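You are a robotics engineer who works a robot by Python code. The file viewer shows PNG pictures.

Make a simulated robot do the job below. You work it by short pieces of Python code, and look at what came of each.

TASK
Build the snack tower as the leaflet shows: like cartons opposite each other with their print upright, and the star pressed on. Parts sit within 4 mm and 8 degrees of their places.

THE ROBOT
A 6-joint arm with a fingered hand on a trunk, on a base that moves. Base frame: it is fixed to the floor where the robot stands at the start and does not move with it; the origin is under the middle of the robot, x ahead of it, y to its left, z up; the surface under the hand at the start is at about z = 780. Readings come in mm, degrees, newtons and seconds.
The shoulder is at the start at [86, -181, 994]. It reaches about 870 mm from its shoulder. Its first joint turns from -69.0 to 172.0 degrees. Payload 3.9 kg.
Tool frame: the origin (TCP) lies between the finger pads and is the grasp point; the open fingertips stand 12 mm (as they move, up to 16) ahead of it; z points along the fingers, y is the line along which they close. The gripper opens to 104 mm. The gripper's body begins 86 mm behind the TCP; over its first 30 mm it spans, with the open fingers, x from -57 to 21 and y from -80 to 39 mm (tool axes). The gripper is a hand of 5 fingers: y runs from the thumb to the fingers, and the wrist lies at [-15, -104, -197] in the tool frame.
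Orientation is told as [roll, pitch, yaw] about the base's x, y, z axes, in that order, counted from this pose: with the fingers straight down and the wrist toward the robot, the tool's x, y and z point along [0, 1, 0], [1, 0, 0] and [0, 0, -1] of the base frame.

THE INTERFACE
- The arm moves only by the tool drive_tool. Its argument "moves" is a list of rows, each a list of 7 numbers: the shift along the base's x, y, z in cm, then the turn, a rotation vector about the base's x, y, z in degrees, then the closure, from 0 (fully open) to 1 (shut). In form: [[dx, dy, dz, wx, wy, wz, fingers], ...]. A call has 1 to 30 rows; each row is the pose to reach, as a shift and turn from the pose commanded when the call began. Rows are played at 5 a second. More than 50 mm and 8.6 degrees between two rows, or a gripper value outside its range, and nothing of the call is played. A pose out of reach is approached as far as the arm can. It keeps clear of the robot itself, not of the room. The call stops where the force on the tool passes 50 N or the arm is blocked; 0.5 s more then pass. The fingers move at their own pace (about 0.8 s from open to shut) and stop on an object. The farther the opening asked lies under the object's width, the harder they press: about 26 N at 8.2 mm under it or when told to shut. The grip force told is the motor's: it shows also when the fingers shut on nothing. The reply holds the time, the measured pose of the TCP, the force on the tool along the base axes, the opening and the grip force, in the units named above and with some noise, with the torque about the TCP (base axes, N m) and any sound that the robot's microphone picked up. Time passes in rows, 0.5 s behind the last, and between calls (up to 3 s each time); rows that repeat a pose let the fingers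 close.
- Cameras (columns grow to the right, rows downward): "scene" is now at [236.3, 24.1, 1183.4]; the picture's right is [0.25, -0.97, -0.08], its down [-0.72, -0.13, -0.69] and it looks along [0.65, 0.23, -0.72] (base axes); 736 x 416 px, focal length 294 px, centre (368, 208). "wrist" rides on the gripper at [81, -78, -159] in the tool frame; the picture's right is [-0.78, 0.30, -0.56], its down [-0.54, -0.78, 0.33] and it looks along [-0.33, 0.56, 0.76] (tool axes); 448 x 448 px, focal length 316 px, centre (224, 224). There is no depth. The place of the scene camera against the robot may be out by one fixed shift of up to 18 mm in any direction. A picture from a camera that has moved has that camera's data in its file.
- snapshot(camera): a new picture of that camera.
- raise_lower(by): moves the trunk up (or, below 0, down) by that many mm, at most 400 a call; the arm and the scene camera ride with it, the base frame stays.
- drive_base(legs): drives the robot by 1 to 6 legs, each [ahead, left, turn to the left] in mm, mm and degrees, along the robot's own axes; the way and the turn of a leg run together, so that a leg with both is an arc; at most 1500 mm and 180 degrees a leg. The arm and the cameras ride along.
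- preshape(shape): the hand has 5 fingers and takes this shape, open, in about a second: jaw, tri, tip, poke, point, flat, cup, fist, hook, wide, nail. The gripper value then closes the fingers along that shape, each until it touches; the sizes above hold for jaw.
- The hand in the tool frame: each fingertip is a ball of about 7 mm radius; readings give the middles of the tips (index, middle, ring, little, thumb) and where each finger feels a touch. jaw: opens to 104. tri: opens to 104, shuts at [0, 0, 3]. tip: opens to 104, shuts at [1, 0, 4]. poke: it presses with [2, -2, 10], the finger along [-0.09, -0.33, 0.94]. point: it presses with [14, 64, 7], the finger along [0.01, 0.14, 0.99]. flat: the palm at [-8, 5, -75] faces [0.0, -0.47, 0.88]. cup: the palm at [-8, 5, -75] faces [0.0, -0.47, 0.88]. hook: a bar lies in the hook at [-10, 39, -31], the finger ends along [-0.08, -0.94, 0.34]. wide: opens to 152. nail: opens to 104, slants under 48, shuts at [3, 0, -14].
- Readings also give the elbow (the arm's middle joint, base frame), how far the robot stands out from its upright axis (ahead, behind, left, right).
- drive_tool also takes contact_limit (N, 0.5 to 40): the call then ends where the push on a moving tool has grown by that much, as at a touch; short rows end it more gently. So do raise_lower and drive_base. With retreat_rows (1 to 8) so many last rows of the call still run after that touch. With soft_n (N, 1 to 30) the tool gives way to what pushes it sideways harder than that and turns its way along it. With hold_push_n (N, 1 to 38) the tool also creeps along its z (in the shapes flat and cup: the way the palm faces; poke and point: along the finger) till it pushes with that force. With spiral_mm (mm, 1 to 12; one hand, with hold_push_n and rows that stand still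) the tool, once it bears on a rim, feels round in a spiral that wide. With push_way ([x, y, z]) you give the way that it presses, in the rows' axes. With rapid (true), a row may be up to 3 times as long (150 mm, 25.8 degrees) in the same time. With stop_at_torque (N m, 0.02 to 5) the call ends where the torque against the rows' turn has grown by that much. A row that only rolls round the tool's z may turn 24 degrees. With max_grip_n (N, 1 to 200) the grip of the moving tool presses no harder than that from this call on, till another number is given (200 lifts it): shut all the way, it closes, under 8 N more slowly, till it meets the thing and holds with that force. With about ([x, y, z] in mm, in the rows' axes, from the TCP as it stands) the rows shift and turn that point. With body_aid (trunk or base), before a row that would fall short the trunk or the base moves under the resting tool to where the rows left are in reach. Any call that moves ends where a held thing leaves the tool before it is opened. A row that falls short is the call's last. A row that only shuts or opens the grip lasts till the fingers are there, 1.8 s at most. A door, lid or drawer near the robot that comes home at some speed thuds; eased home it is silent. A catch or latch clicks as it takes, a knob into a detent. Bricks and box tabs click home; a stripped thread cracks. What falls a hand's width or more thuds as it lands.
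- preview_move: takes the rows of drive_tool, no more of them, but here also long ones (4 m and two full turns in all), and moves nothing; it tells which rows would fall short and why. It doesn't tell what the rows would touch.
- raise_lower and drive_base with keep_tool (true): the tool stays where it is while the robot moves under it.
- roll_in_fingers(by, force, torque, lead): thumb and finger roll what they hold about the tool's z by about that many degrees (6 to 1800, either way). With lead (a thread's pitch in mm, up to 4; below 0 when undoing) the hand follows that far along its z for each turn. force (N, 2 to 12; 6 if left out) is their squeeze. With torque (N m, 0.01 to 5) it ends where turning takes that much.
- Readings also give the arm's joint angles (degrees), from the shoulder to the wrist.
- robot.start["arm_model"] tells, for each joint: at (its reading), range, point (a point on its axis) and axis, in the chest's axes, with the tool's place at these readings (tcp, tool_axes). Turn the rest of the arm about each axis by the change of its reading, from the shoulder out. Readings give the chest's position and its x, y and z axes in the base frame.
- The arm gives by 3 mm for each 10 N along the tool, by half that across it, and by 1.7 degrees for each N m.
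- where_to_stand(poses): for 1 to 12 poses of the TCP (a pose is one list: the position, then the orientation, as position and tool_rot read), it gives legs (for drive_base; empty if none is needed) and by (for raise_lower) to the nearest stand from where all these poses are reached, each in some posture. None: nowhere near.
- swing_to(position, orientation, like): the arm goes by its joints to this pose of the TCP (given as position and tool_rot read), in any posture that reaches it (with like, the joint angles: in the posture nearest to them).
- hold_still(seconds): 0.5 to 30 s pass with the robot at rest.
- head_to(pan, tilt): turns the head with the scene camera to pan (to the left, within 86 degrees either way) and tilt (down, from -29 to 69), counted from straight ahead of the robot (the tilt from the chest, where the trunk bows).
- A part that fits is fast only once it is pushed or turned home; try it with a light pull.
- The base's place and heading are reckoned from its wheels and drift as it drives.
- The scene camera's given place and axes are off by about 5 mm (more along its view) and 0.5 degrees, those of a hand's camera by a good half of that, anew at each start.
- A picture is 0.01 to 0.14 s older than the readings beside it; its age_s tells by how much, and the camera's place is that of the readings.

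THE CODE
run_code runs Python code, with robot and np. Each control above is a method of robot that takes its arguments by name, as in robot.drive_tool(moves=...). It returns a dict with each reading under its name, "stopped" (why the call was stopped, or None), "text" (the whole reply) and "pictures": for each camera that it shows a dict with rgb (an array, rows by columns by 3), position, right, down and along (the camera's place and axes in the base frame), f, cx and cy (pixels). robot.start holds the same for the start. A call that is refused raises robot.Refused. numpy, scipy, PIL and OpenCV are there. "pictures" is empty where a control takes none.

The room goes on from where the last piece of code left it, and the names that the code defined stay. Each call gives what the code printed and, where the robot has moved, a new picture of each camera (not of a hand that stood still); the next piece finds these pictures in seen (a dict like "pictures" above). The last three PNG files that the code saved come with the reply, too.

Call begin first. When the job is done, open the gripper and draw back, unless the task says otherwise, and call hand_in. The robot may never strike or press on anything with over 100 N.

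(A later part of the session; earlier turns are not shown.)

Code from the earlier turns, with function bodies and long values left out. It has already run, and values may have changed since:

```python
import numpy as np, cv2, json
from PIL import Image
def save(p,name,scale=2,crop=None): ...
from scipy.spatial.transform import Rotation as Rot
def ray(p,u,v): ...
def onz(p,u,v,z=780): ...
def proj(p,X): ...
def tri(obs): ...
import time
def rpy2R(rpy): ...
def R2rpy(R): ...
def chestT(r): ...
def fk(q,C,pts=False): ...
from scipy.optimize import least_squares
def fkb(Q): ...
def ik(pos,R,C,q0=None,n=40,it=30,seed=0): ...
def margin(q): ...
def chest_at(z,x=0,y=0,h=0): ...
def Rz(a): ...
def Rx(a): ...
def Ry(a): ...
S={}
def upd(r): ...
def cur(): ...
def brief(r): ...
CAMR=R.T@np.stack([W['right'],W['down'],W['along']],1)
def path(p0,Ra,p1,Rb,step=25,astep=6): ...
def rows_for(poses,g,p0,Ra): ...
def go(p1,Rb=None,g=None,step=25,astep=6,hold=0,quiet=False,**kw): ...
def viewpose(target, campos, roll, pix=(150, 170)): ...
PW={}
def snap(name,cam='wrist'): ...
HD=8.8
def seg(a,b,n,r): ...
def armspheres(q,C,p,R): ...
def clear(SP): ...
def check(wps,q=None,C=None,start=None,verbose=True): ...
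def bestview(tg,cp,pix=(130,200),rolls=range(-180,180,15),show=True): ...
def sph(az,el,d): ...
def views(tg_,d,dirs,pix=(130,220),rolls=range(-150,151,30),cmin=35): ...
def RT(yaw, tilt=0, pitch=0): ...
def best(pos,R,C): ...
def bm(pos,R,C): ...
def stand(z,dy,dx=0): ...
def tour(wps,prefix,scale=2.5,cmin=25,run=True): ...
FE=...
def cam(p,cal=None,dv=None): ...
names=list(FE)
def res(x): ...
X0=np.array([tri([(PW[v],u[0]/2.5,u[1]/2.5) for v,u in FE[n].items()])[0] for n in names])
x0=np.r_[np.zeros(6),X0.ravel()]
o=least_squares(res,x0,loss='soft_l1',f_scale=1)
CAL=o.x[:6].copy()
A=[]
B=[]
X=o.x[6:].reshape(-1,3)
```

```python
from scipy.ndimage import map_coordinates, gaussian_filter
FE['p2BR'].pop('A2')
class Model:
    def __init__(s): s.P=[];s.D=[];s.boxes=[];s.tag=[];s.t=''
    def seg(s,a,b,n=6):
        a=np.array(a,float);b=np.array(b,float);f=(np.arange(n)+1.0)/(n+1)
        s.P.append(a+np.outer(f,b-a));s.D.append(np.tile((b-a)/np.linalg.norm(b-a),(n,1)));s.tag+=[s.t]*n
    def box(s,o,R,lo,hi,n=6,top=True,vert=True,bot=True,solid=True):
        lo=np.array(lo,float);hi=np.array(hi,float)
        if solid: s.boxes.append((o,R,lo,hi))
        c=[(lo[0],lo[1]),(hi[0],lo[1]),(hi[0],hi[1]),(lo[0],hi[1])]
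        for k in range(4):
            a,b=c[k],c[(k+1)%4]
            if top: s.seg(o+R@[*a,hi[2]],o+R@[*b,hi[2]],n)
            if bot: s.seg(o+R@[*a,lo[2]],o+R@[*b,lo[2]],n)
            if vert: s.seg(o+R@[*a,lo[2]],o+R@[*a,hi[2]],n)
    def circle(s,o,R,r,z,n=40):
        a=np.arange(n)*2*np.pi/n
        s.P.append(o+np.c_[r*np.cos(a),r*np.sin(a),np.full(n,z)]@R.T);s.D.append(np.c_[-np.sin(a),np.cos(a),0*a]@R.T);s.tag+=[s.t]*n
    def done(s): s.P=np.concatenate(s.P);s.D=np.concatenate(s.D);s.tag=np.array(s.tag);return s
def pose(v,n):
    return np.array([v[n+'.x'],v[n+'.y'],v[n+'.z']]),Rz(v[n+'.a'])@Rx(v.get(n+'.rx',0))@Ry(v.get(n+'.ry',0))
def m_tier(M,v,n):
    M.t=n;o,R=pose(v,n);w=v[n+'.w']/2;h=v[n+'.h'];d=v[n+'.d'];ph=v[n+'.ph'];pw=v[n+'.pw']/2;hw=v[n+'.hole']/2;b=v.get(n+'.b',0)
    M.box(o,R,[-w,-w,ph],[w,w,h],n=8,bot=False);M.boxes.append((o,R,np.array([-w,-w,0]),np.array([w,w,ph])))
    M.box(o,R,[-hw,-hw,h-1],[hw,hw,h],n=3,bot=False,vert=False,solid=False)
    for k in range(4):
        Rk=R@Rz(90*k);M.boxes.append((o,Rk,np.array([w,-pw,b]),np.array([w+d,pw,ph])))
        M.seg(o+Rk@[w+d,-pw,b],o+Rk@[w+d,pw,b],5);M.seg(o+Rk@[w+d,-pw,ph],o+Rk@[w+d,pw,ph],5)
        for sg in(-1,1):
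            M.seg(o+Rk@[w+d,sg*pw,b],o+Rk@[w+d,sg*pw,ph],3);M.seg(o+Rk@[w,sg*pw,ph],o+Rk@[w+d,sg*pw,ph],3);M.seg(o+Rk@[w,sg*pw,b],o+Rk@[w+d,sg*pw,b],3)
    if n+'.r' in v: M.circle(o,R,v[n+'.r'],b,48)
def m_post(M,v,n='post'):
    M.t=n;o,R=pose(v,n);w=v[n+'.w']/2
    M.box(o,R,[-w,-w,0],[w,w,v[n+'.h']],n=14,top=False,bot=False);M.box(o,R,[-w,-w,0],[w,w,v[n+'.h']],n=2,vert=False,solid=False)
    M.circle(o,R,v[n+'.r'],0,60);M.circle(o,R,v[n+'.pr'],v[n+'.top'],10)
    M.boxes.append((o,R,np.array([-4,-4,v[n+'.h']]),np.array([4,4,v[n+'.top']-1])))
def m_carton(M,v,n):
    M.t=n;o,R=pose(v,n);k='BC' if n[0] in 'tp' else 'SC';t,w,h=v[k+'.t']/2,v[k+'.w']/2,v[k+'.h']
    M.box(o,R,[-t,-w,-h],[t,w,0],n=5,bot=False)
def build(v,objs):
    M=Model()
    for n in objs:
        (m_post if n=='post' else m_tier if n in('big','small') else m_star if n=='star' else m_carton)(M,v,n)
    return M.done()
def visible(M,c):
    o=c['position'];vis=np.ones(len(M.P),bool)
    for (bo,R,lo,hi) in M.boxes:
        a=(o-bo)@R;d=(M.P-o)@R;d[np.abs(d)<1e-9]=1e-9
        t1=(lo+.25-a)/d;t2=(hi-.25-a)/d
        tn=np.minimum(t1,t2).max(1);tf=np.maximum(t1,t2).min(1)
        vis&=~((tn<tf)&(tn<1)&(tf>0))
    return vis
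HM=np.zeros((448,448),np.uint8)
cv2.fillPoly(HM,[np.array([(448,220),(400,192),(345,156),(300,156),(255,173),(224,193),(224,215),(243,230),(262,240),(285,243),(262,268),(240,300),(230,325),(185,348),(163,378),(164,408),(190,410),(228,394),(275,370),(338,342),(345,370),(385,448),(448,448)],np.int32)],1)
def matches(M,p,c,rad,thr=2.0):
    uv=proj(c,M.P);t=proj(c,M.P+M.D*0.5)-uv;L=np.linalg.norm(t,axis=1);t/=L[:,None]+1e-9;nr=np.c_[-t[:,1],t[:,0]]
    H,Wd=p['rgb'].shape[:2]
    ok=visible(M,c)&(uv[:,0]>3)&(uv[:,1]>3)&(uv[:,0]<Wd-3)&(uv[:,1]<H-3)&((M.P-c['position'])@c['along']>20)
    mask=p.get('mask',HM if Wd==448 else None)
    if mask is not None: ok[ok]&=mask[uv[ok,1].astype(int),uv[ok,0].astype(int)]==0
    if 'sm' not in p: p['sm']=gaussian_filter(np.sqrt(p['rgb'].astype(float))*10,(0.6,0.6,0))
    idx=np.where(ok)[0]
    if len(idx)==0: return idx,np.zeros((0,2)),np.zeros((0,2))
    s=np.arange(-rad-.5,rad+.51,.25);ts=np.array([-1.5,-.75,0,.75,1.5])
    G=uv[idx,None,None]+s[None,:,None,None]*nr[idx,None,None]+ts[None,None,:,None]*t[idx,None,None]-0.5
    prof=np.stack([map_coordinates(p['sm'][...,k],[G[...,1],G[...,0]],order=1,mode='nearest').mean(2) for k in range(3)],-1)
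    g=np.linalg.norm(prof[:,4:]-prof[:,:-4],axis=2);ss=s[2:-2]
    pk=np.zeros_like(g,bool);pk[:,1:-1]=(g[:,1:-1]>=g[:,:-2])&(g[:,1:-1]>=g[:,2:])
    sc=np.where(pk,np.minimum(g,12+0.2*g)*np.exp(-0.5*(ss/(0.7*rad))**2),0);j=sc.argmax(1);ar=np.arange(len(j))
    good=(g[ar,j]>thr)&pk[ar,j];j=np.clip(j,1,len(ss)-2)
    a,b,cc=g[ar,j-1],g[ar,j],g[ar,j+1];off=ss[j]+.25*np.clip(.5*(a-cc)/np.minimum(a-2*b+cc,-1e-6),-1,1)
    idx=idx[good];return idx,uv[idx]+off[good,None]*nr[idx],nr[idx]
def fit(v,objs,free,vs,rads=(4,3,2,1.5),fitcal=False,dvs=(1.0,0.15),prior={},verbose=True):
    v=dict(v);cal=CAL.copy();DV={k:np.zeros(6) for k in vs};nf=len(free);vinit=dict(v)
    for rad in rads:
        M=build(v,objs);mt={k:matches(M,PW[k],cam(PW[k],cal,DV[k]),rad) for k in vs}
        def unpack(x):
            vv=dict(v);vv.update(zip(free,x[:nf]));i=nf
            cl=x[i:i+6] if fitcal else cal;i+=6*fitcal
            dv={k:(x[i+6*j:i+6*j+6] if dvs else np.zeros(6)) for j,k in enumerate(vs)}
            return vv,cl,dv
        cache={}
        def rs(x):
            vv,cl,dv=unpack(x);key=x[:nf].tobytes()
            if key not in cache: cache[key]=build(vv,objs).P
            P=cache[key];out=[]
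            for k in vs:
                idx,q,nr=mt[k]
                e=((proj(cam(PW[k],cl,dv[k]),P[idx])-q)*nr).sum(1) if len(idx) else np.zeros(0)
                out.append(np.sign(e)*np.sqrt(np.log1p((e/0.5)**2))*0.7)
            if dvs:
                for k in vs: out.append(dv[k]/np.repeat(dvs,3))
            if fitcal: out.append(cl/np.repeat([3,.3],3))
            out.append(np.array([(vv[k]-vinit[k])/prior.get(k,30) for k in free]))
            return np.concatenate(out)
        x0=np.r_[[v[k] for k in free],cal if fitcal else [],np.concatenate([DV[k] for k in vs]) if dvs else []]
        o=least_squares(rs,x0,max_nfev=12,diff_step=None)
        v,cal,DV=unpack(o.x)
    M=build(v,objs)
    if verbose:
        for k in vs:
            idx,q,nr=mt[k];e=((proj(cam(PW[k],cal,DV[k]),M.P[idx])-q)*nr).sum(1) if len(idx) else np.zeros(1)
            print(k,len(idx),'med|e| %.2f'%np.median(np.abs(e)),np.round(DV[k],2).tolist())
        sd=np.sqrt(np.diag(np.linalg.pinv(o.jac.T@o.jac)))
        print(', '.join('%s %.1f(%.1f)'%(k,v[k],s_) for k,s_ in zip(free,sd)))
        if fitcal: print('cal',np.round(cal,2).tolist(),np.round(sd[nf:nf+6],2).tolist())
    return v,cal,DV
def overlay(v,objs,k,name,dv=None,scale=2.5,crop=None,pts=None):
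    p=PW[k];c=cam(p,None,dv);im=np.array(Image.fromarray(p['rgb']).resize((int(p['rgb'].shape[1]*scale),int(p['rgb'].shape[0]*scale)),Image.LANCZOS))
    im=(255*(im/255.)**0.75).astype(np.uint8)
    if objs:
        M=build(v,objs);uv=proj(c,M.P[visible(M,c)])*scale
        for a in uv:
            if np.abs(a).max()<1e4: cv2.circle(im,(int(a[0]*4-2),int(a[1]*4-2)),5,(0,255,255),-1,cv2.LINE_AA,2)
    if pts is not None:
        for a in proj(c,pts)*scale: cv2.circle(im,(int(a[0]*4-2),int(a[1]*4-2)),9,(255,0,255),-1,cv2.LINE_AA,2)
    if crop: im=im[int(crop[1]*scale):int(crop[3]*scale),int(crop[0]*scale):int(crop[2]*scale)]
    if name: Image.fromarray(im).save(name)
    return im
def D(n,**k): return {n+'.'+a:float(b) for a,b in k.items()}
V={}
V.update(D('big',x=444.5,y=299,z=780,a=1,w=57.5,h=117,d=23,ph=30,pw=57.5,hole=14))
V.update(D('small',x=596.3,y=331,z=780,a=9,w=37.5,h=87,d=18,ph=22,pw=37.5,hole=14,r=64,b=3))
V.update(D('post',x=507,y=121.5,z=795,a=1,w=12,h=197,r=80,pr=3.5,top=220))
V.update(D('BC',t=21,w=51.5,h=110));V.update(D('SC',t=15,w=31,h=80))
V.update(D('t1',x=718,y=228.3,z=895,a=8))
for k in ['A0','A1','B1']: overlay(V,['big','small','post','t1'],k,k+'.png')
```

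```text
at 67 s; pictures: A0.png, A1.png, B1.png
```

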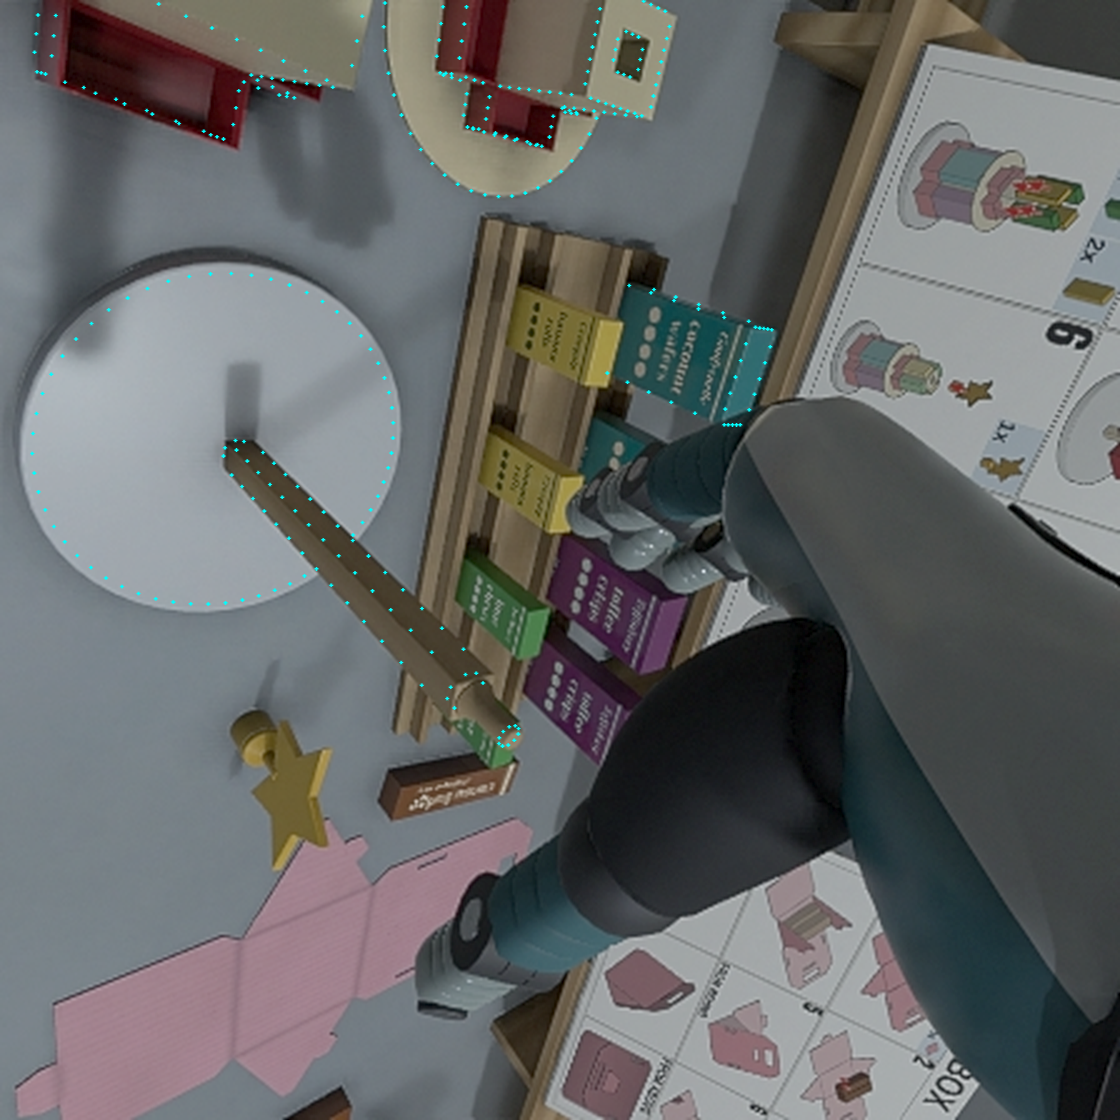

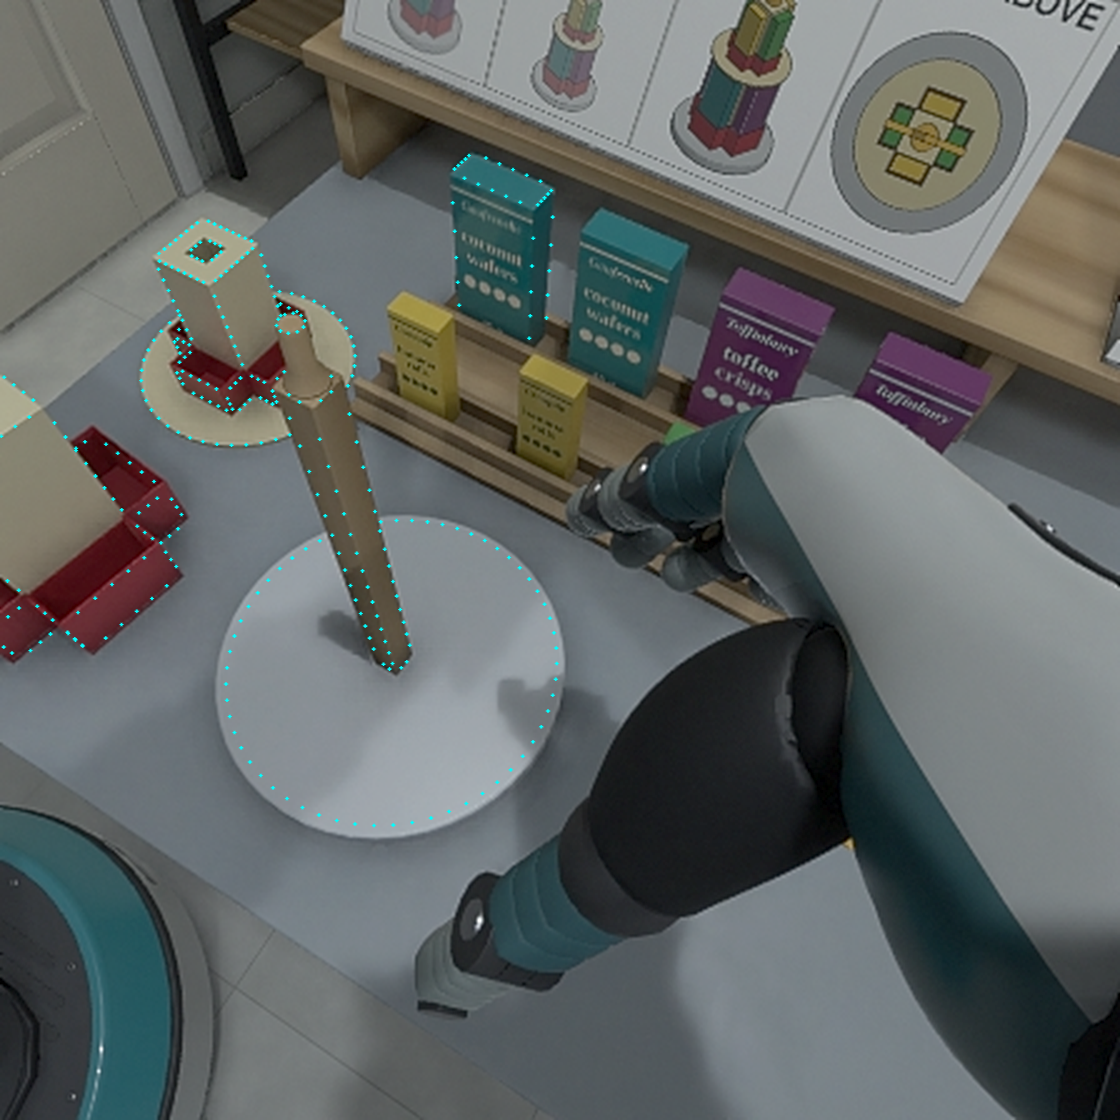

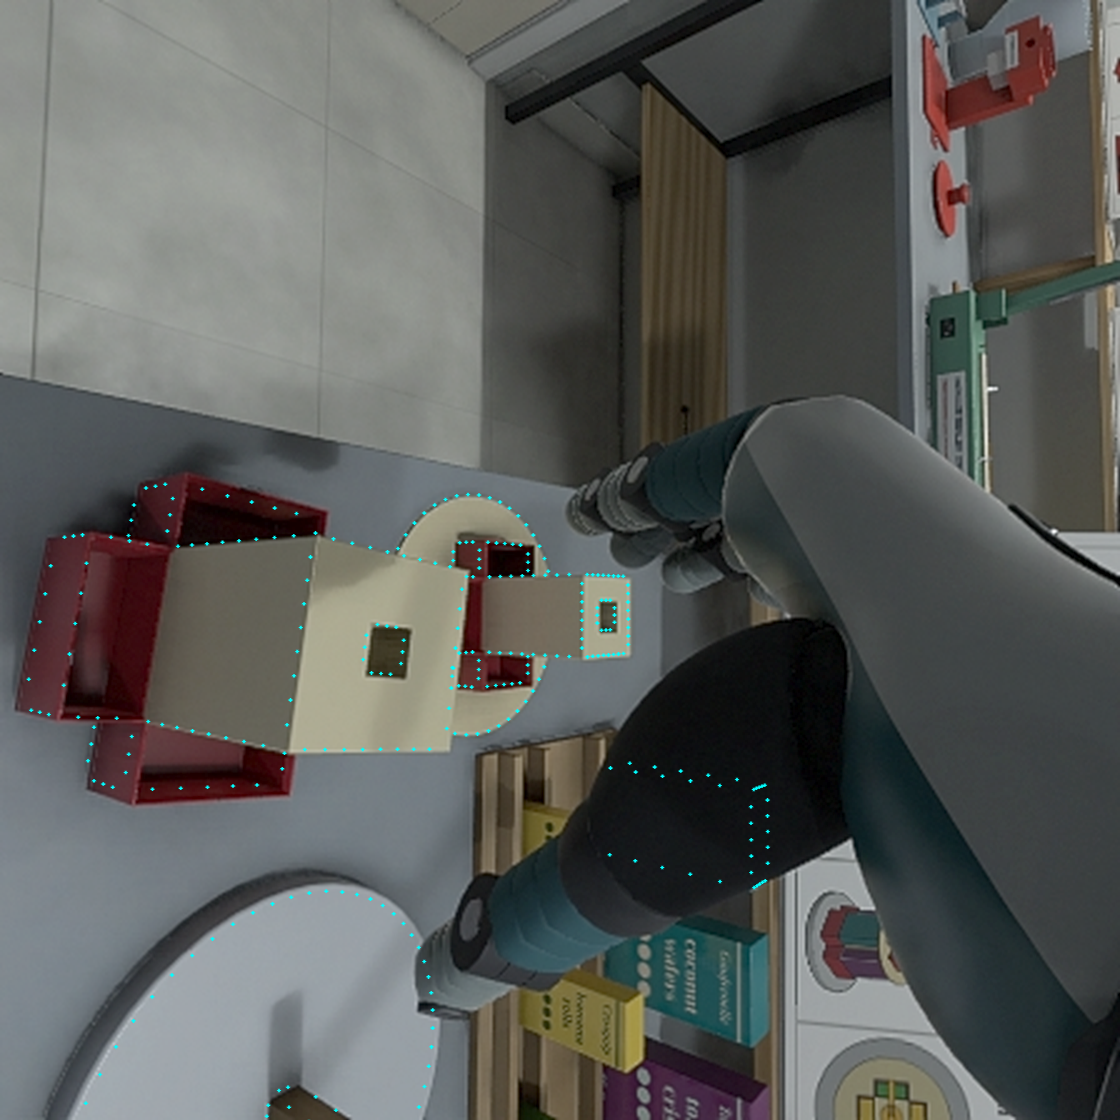

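```python
V.update(D('big',d=26,ph=35));V.update(D('post',r=85,z=794));V.update(D('small',d=19,ph=23))
cA0,cA1=cam(PW['A0']),cam(PW['A1'])
for n,c,u,z in [('t2',cA1,(634,239),895),('p1',cA1,(778,298),895),('p2',cA1,(932,367),895),('y1',cA1,(421,314),866),('y2',cA1,(553,377),866),('g1',cA0,(531,629),866),('g2',cam(PW['A2']),(253,882),866)]:
    P=onz(c,u[0]/2.5,u[1]/2.5,z);print(n,P);V.update(D(n,x=P[0],y=P[1],z=z,a=8))
CART=['t1','t2','p1','p2','y1','y2','g1','g2']
ALL=['big','small','post']+CART
VS=['A0','A1','A2','B0','B1','B2']
free=[k for k in V if k not in('BC.h','SC.h','small.b')]
t=time.time()
V2,cal2,DV=fit(V,ALL,free,VS,fitcal=True,rads=(4,3,2,1.5,1.5))
print(time.time()-t)
CALold=CAL.copy();CAL=cal2.copy()
for k in ['A0','A2','B0']: overlay(V2,ALL,k,k+'.png',DV[k])
```

```text
t2 [727.1 149.  895. ]
p1 [739.9  71.1 895. ]
p2 [749.   -7.8 895. ]
y1 [637.7 216.1 866. ]
y2 [648.7 138.2 866. ]
g1 [658.6  61.8 866. ]
g2 [669.8 -18.2 866. ]
A0 458 med|e| 0.16 [-0.2, 0.75, 0.09, 0.0, -0.08, -0.03]
A1 515 med|e| 0.14 [-0.05, -0.52, -0.22, 0.04, -0.05, 0.05]
A2 627 med|e| 0.17 [0.09, -0.23, -0.7, -0.05, 0.04, -0.03]
B0 317 med|e| 0.19 [0.42, 0.2, 0.19, -0.04, 0.12, 0.07]
B1 335 med|e| 0.22 [-0.43, -0.29, 0.31, 0.06, 0.03, -0.03]
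B2 198 med|e| 0.13 [0.11, 0.35, 0.67, 0.03, -0.05, -0.0]
big.x 444.0(1.1), big.y 298.9(0.9), big.z 781.1(1.7), big.a 1.2(0.1), big.w 57.9(0.3), big.h 117.8(0.6), big.d 25.6(0.1), big.ph 37.6(0.4), big.pw 57.0(0.3), big.hole 14.8(0.2), small.x 595.8(1.5), small.y 330.6(1.1), small.z 781.4(1.7), small.a 8.2(0.2), small.w 38.1(0.2), small.h 87.5(0.4), small.d 18.6(0.2), small.ph 26.3(0.3), small.pw 36.6(0.3), small.hole 14.6(0.3), small.r 63.6(0.3), post.x 505.9(1.1), post.y 121.1(0.8), post.z 796.6(1.6), post.a 8.6(0.8), post.w 13.2(0.1), post.h 199.3(0.9), post.r 84.1(0.3), post.pr 3.0(0.1), post.top 221.1(1.0), BC.t 22.4(0.3), BC.w 51.7(0.3), SC.t 15.1(0.3), SC.w 31.6(0.2), t1.x 717.0(1.8), t1.y 227.9(1.0), t1.z 896.4(1.5), t1.a 8.3(0.8), t2.x 727.5(1.9), t2.y 148.8(1.0), t2.z 896.8(1.5), t2.a 8.1(0.7), p1.x 739.0(1.9), p1.y 69.9(1.1), p1.z 896.5(1.5), p1.a 8.5(0.9), p2.x 750.1(2.1), p2.y -8.9(1.3), p2.z 896.4(1.6), p2.a 8.8(0.9), y1.x 637.7(1.5), y1.y 216.6(0.9), y1.z 868.8(1.5), y1.a 8.4(0.9), y2.x 648.8(1.6), y2.y 137.9(0.9), y2.z 868.9(1.5), y2.a 8.3(1.0), g1.x 660.0(1.8), g1.y 58.9(1.1), g1.z 868.9(1.7), g1.a 8.2(1.3), g2.x 671.9(2.1), g2.y -20.1(1.4), g2.z 867.9(1.9), g2.a 8.7(1.6)
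cal [-0.5, 2.37, 3.11, 0.18, 0.03, 0.09] [0.6, 0.67, 1.48, 0.08, 0.07, 0.1]
65.46770763397217
at 67 s; pictures: A0.png, A2.png, B0.png
```

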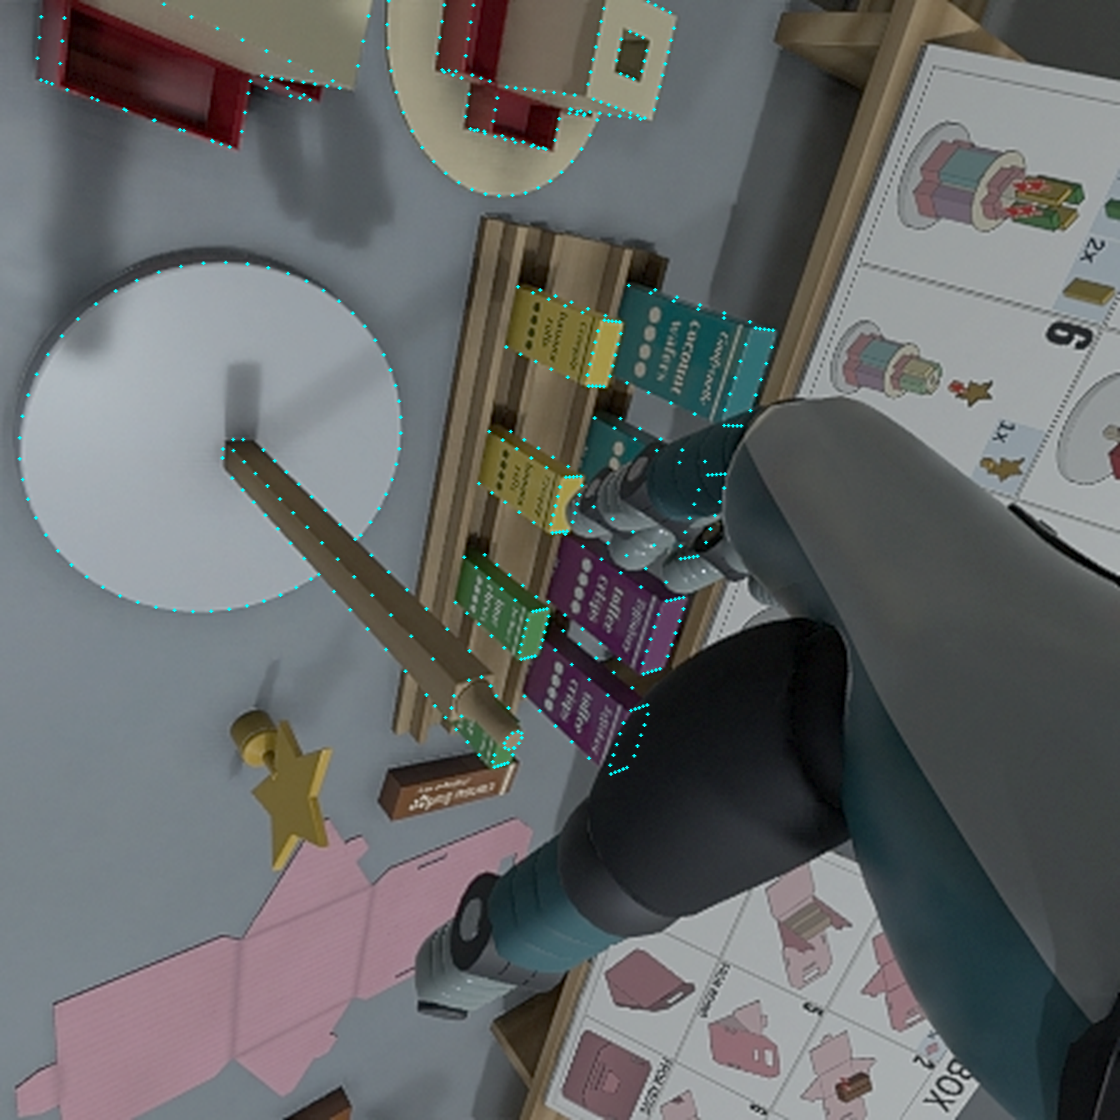

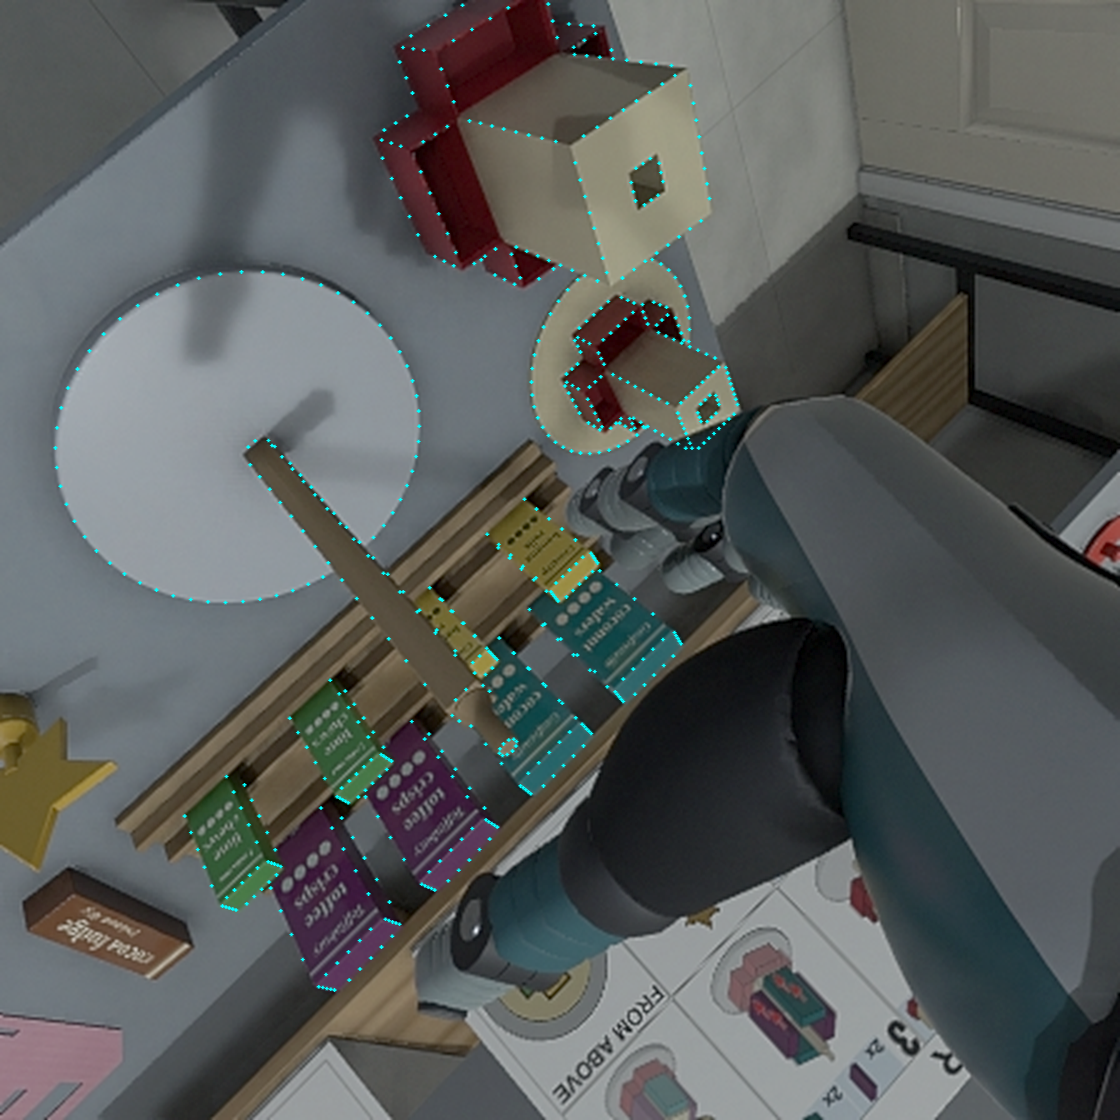

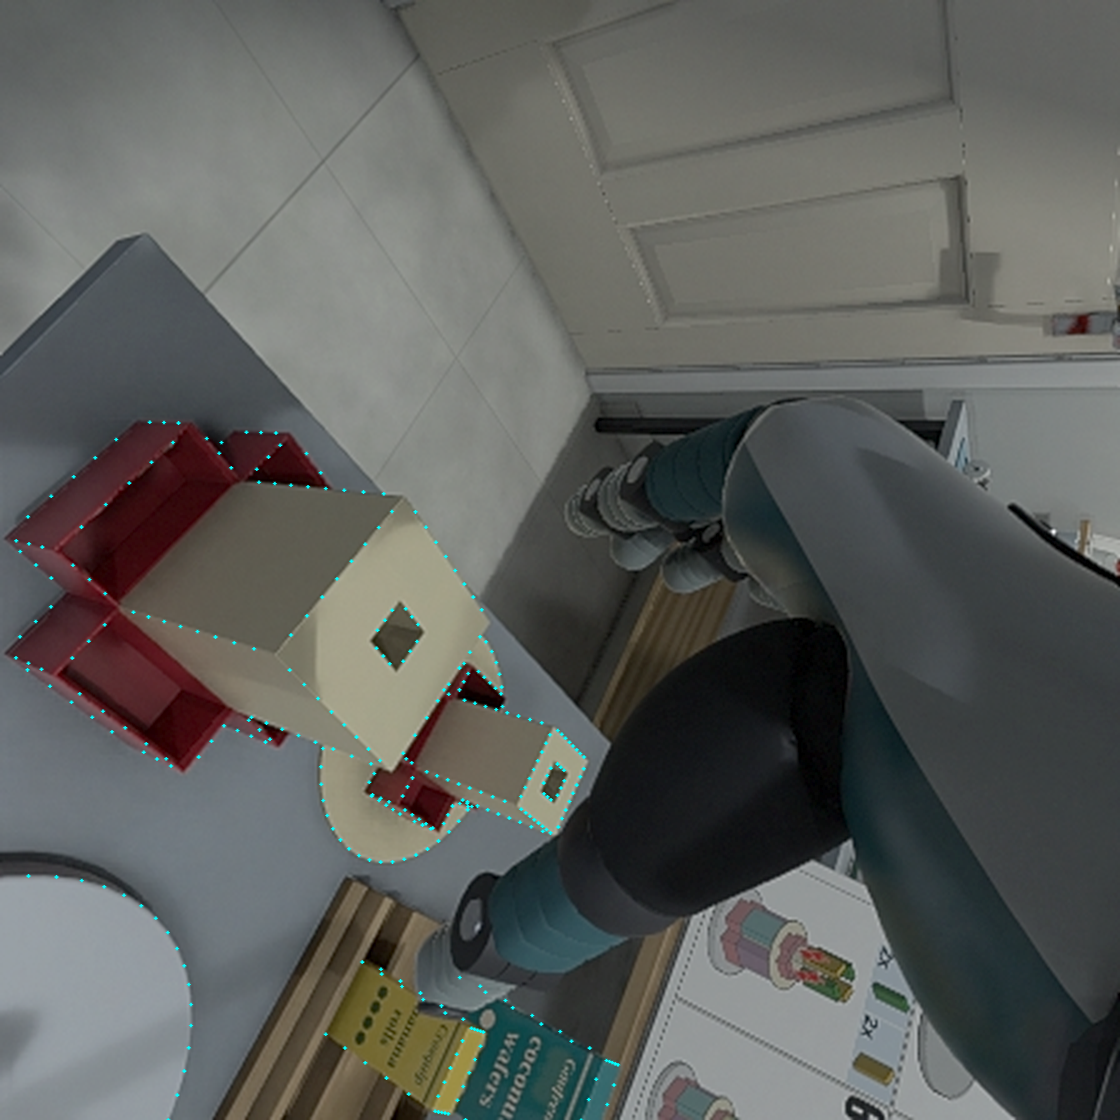

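```python
V=V2
OBS={'post':([506,121],10,1018),'big':([444,299],45,899),'small':([596,331],28,869),'star':([545,-50],42,880)}
def aerr(R,Rb): return np.degrees(Rot.from_matrix(R@Rb.T).as_rotvec())
_go=go
class Short(Exception): pass
def go(p1,Rb=None,**kw):
    p1=np.array(p1,float);Rb=cur()[1] if Rb is None else Rb
    r=_go(p1,Rb,**kw);p,R=cur()
    if 'contact_limit' not in kw and (r['stopped'] or np.linalg.norm(p-p1)>7 or np.linalg.norm(aerr(R,Rb))>2):
        print(r['text']);raise Short()
    return r
def fine(p1,Rb,tol=0.4,n=3):
    for k in range(n):
        p,R=cur()
        if np.abs(p-p1).max()<tol and np.abs(aerr(R,Rb)).max()<0.2: break
        go(p1,Rb,quiet=True,hold=1)
    p,R=cur();print('fine',p,'err',np.round(p-p1,1),np.round(aerr(R,Rb),2).tolist())
def preview(wps):
    p0,Ra=cur();return robot.preview_move(moves=rows_for([(np.array(w[0],float),w[1]) for w in wps],S['g'],p0,Ra))['text']
r=upd(robot.preshape(shape='tri'));print(r['fingertips'],r['finger_gap'])
Rg=RT(V['big.a']-HD,40);pg=np.array([V['big.x'],V['big.y'],V['big.z']+V['big.h']-19])-Rz(V['big.a'])@[0,3,0]
Rp=RT(V['post.a']-HD,40)
wps=[(pg+[0,0,60],Rg),(pg,Rg),(pg+[0,0,120],Rg),(np.array([470,260,1135]),Rp),(np.array([506,118,1135]),Rp),(np.array([506,118,895]),Rp)]
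check(wps);print(preview(wps))
go(*wps[0]);fine(*wps[0]);W=snap('C0');overlay(V,['big','small','post','t1'],'C0','w.png')
```

```text
[[8.2, 57.7, 2.5], [-8.9, 58.9, 4.3], [-25.1, -7.7, -50.7], [-37.2, -9.0, -56.3], [-0.4, -58.5, 1.7]] 102.3
   [444. 296. 940.] [40.  0.  1.] q [ -7.  21.   0. 116.  43. -60.  28.] marg 27 dq 6 arm post 80 hand big 20
   [444. 296. 880.] [40.  0.  1.] q [ -7.  17.   0. 107.  45. -54.  19.] marg 31 dq 3 arm big 70 hand big 4
   [ 444.  296. 1000.] [40.  0.  1.] q [ -5.  26.   0. 124.  44. -65.  37.] marg 20 dq 4 arm post 80 hand big 4
   [ 470  260 1135] [40.  0.  9.] q [  8.  52.   0. 126.  70. -66.  46.] marg 17 dq 5 arm post 114 hand post 70
   [ 506  118 1135] [40.  0.  9.] q [  6.  75.   0. 103. 104. -54.  19.] marg 21 dq 7 arm post 181 hand post 100
   [506 118 895] [40.  0.  9.] q [  9.  42.   0.  76.  87. -58. -10.] marg 42 dq 5 arm post 69 hand post 33
every row is in reach
fingertips at the last pose, as now bent (base frame): [[561.0, 133.0, 898.0], [564.0, 121.0, 886.0], [505.0, 64.0, 918.0], [506.0, 52.0, 914.0], [446.0, 109.0, 893.0]]
go: None p [442.9 294.4 938.7] err [-1.1 -1.5 -1.1] rot [40.4  0.   1.2] aerr [ 0.4  0.  -0. ] F [-0.4, -0.2, 0.3] gap 102.3 0.0 q [ -8.  21.   0. 117.  43. -59.  29.]
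fine [444.7 296.  938.6] err [ 0.7  0.1 -1.2] [0.31, -0.39, -0.01]
at 72 s; pictures: scene, wrist, w.png
```

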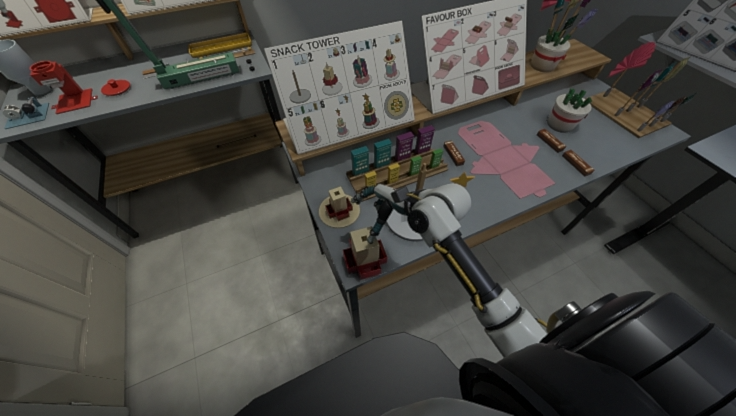

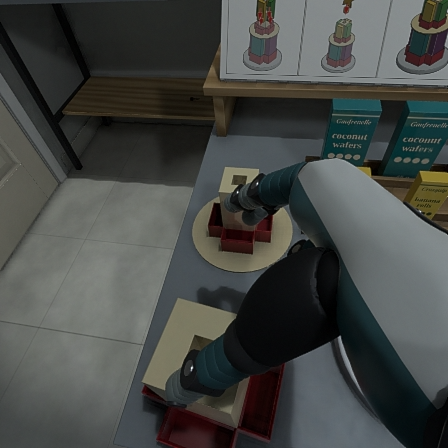

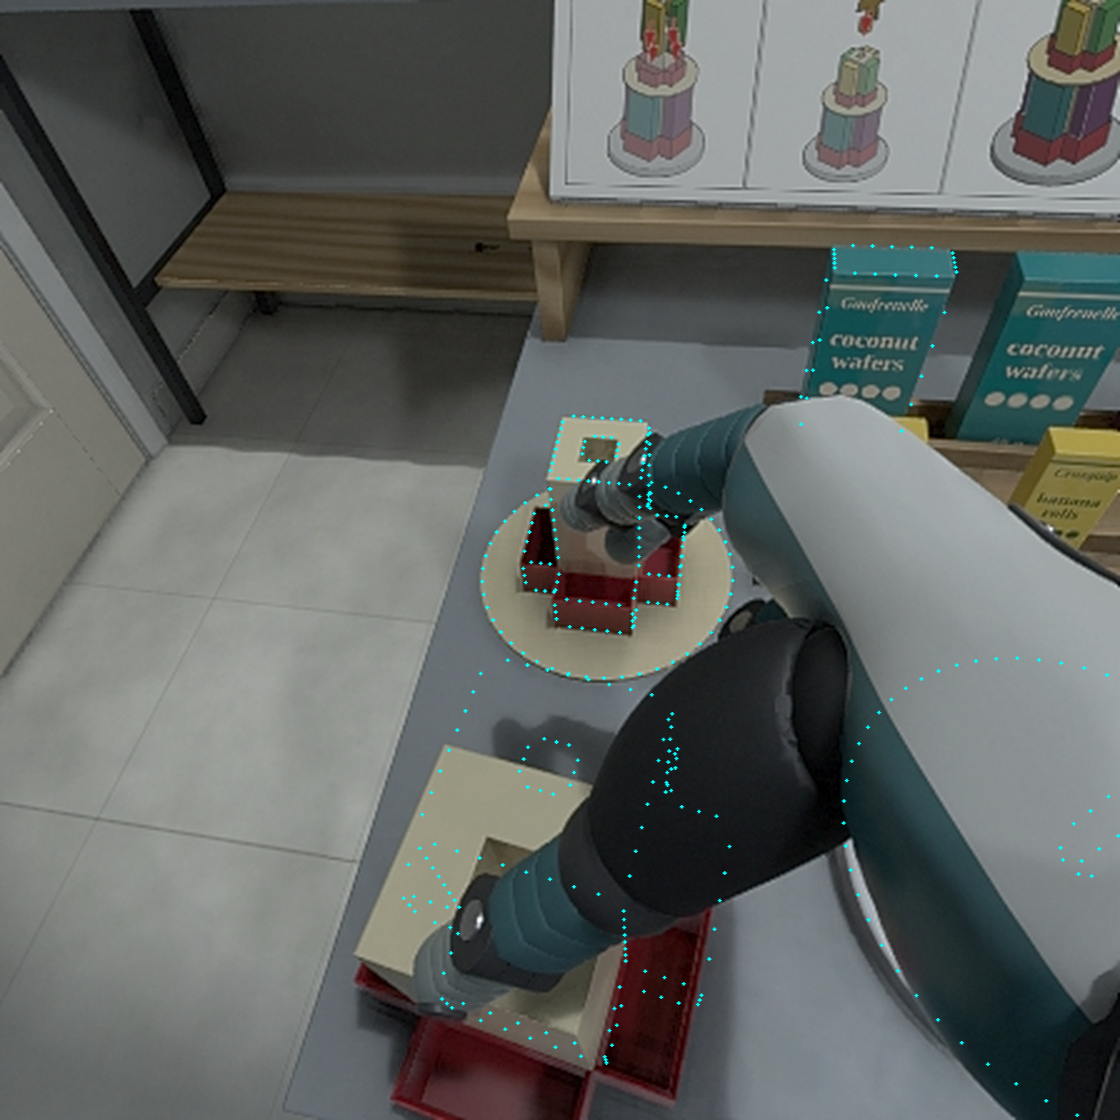

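```python
print(S['r']['text'])
save(PW['C0'],'w.png',5,(120,260,320,448))
sc=snap('sc0','scene');save(sc,'s.png',8,(310,160,450,300))
```

```text
t: 71.5
position: [444.6, 295.8, 938.5]
tool_rot: [40.3, -0.4, 1.2]
contact_force: [0.6, 0.1, 0.6]
mean force: [-0.41, 0.34, -0.22]
moment: [0.02, 0.0, 0.01]
finger_gap: 102.3
grip_force: 0.1
shape: tri
fingertips: [[8.2, 57.7, 2.5], [-8.9, 58.9, 4.3], [-24.6, -6.6, -55.3], [-35.7, -7.9, -61.8], [-0.8, -60.0, 1.6]]
joint angles: [-7.5, 21.0, 0.0, 116.9, 43.1, -59.0, 28.4]
elbow: [33.5, 126.0, 1037.4]
trunk travel left (down, up): [-449.0, 8.0]
robot x, y, heading: [-13.1, 421.5, 8.7]
stands out: [506.0, 306.0, 297.0, 367.0]
chest position: [-42.5, 414.1, 1345.6]
chest axes: [[0.9884, 0.1521, -0.0003], [-0.1521, 0.9884, 0.0027], [0.0008, -0.0026, 1.0]]
head pan, tilt: [-25.1, 54.9]
at 72 s; pictures: scene, wrist, w.png, s.png
```

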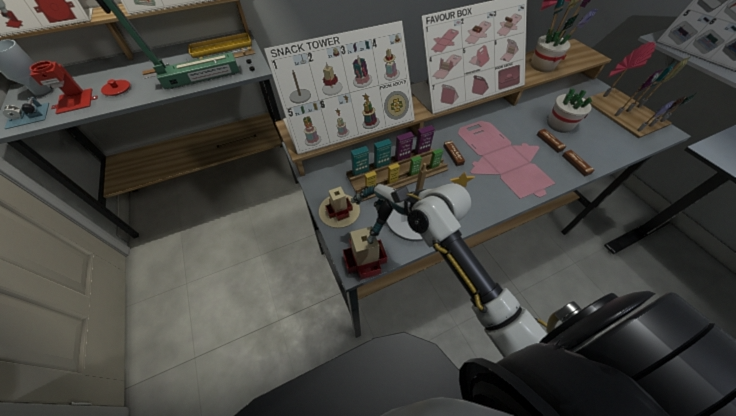

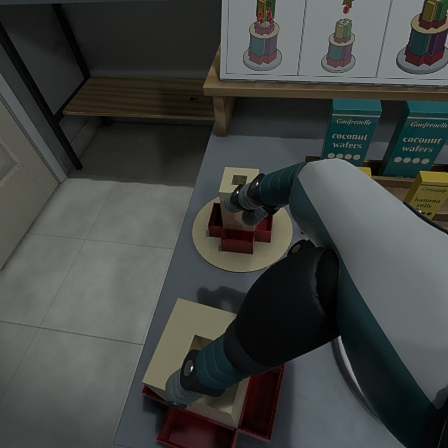

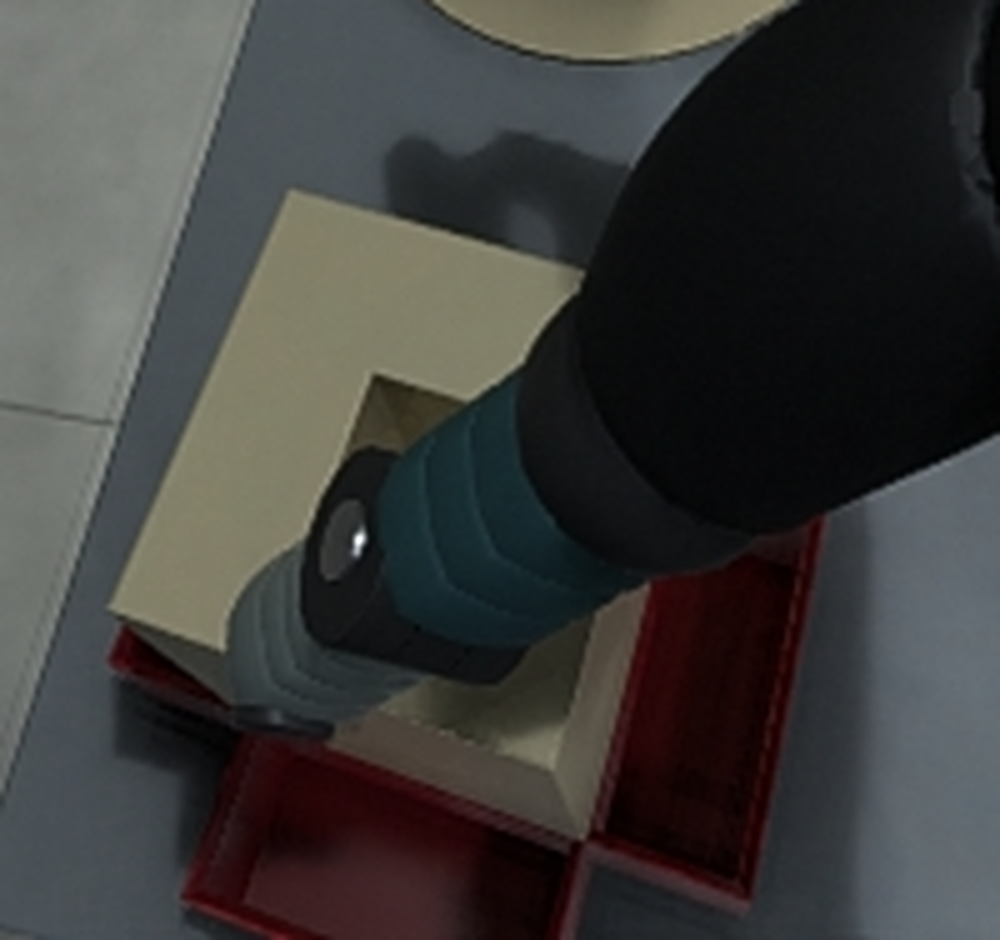

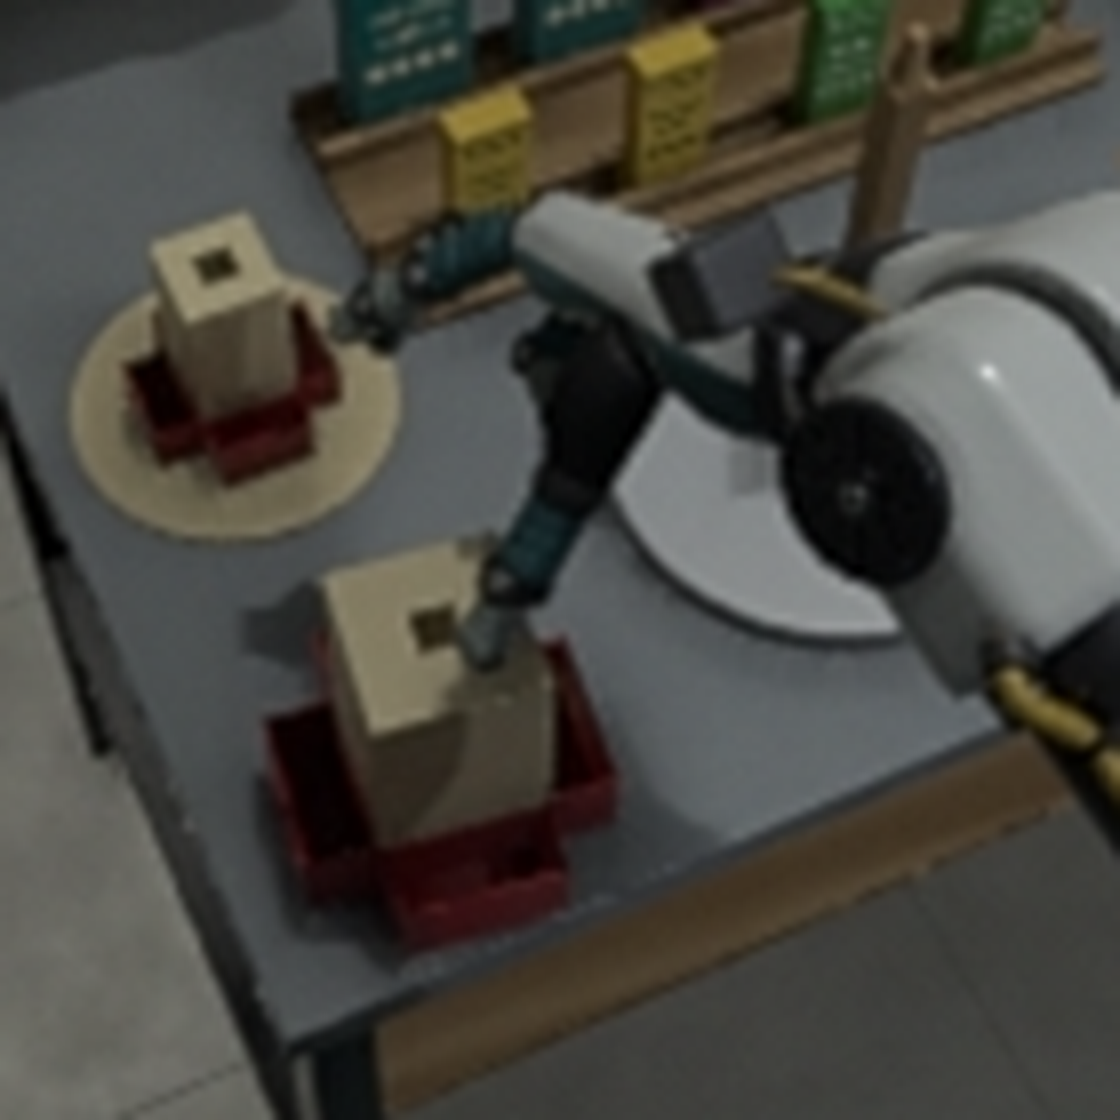

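```python
c=cam(PW['C0'])
a=onz(c,445/2.5,745/2.5,899);b=onz(c,357/2.5,958/2.5,899);print(a,b,np.linalg.norm(a-b))
ang=np.degrees(np.arctan2(*(a-b)[[1,0]]));ctr=(a+b)/2+Rz(ang)@[0,-29,0];print(ctr,ang)
V.update(D('big',x=ctr[0],y=ctr[1],a=ang))
V,_,DV=fit(V,['big','small','post','t1','t2','y2'],['big.x','big.y','big.a'],['C0'],rads=(4,3,2,1.5))
overlay(V,['big','small','post','t1','t2','y2'],'C0','w.png',DV['C0'])
```

```text
[441.2 329.5 899. ] [383.5 327.9 899. ] 57.76164912123792
[413.2 299.7 899. ] 1.5780137209995968
C0 230 med|e| 0.21 [0.63, -0.53, 0.25, 0.04, 0.03, 0.12]
big.x 413.9(0.2), big.y 300.4(0.3), big.a 0.5(0.2)
at 72 s; pictures: w.png
```

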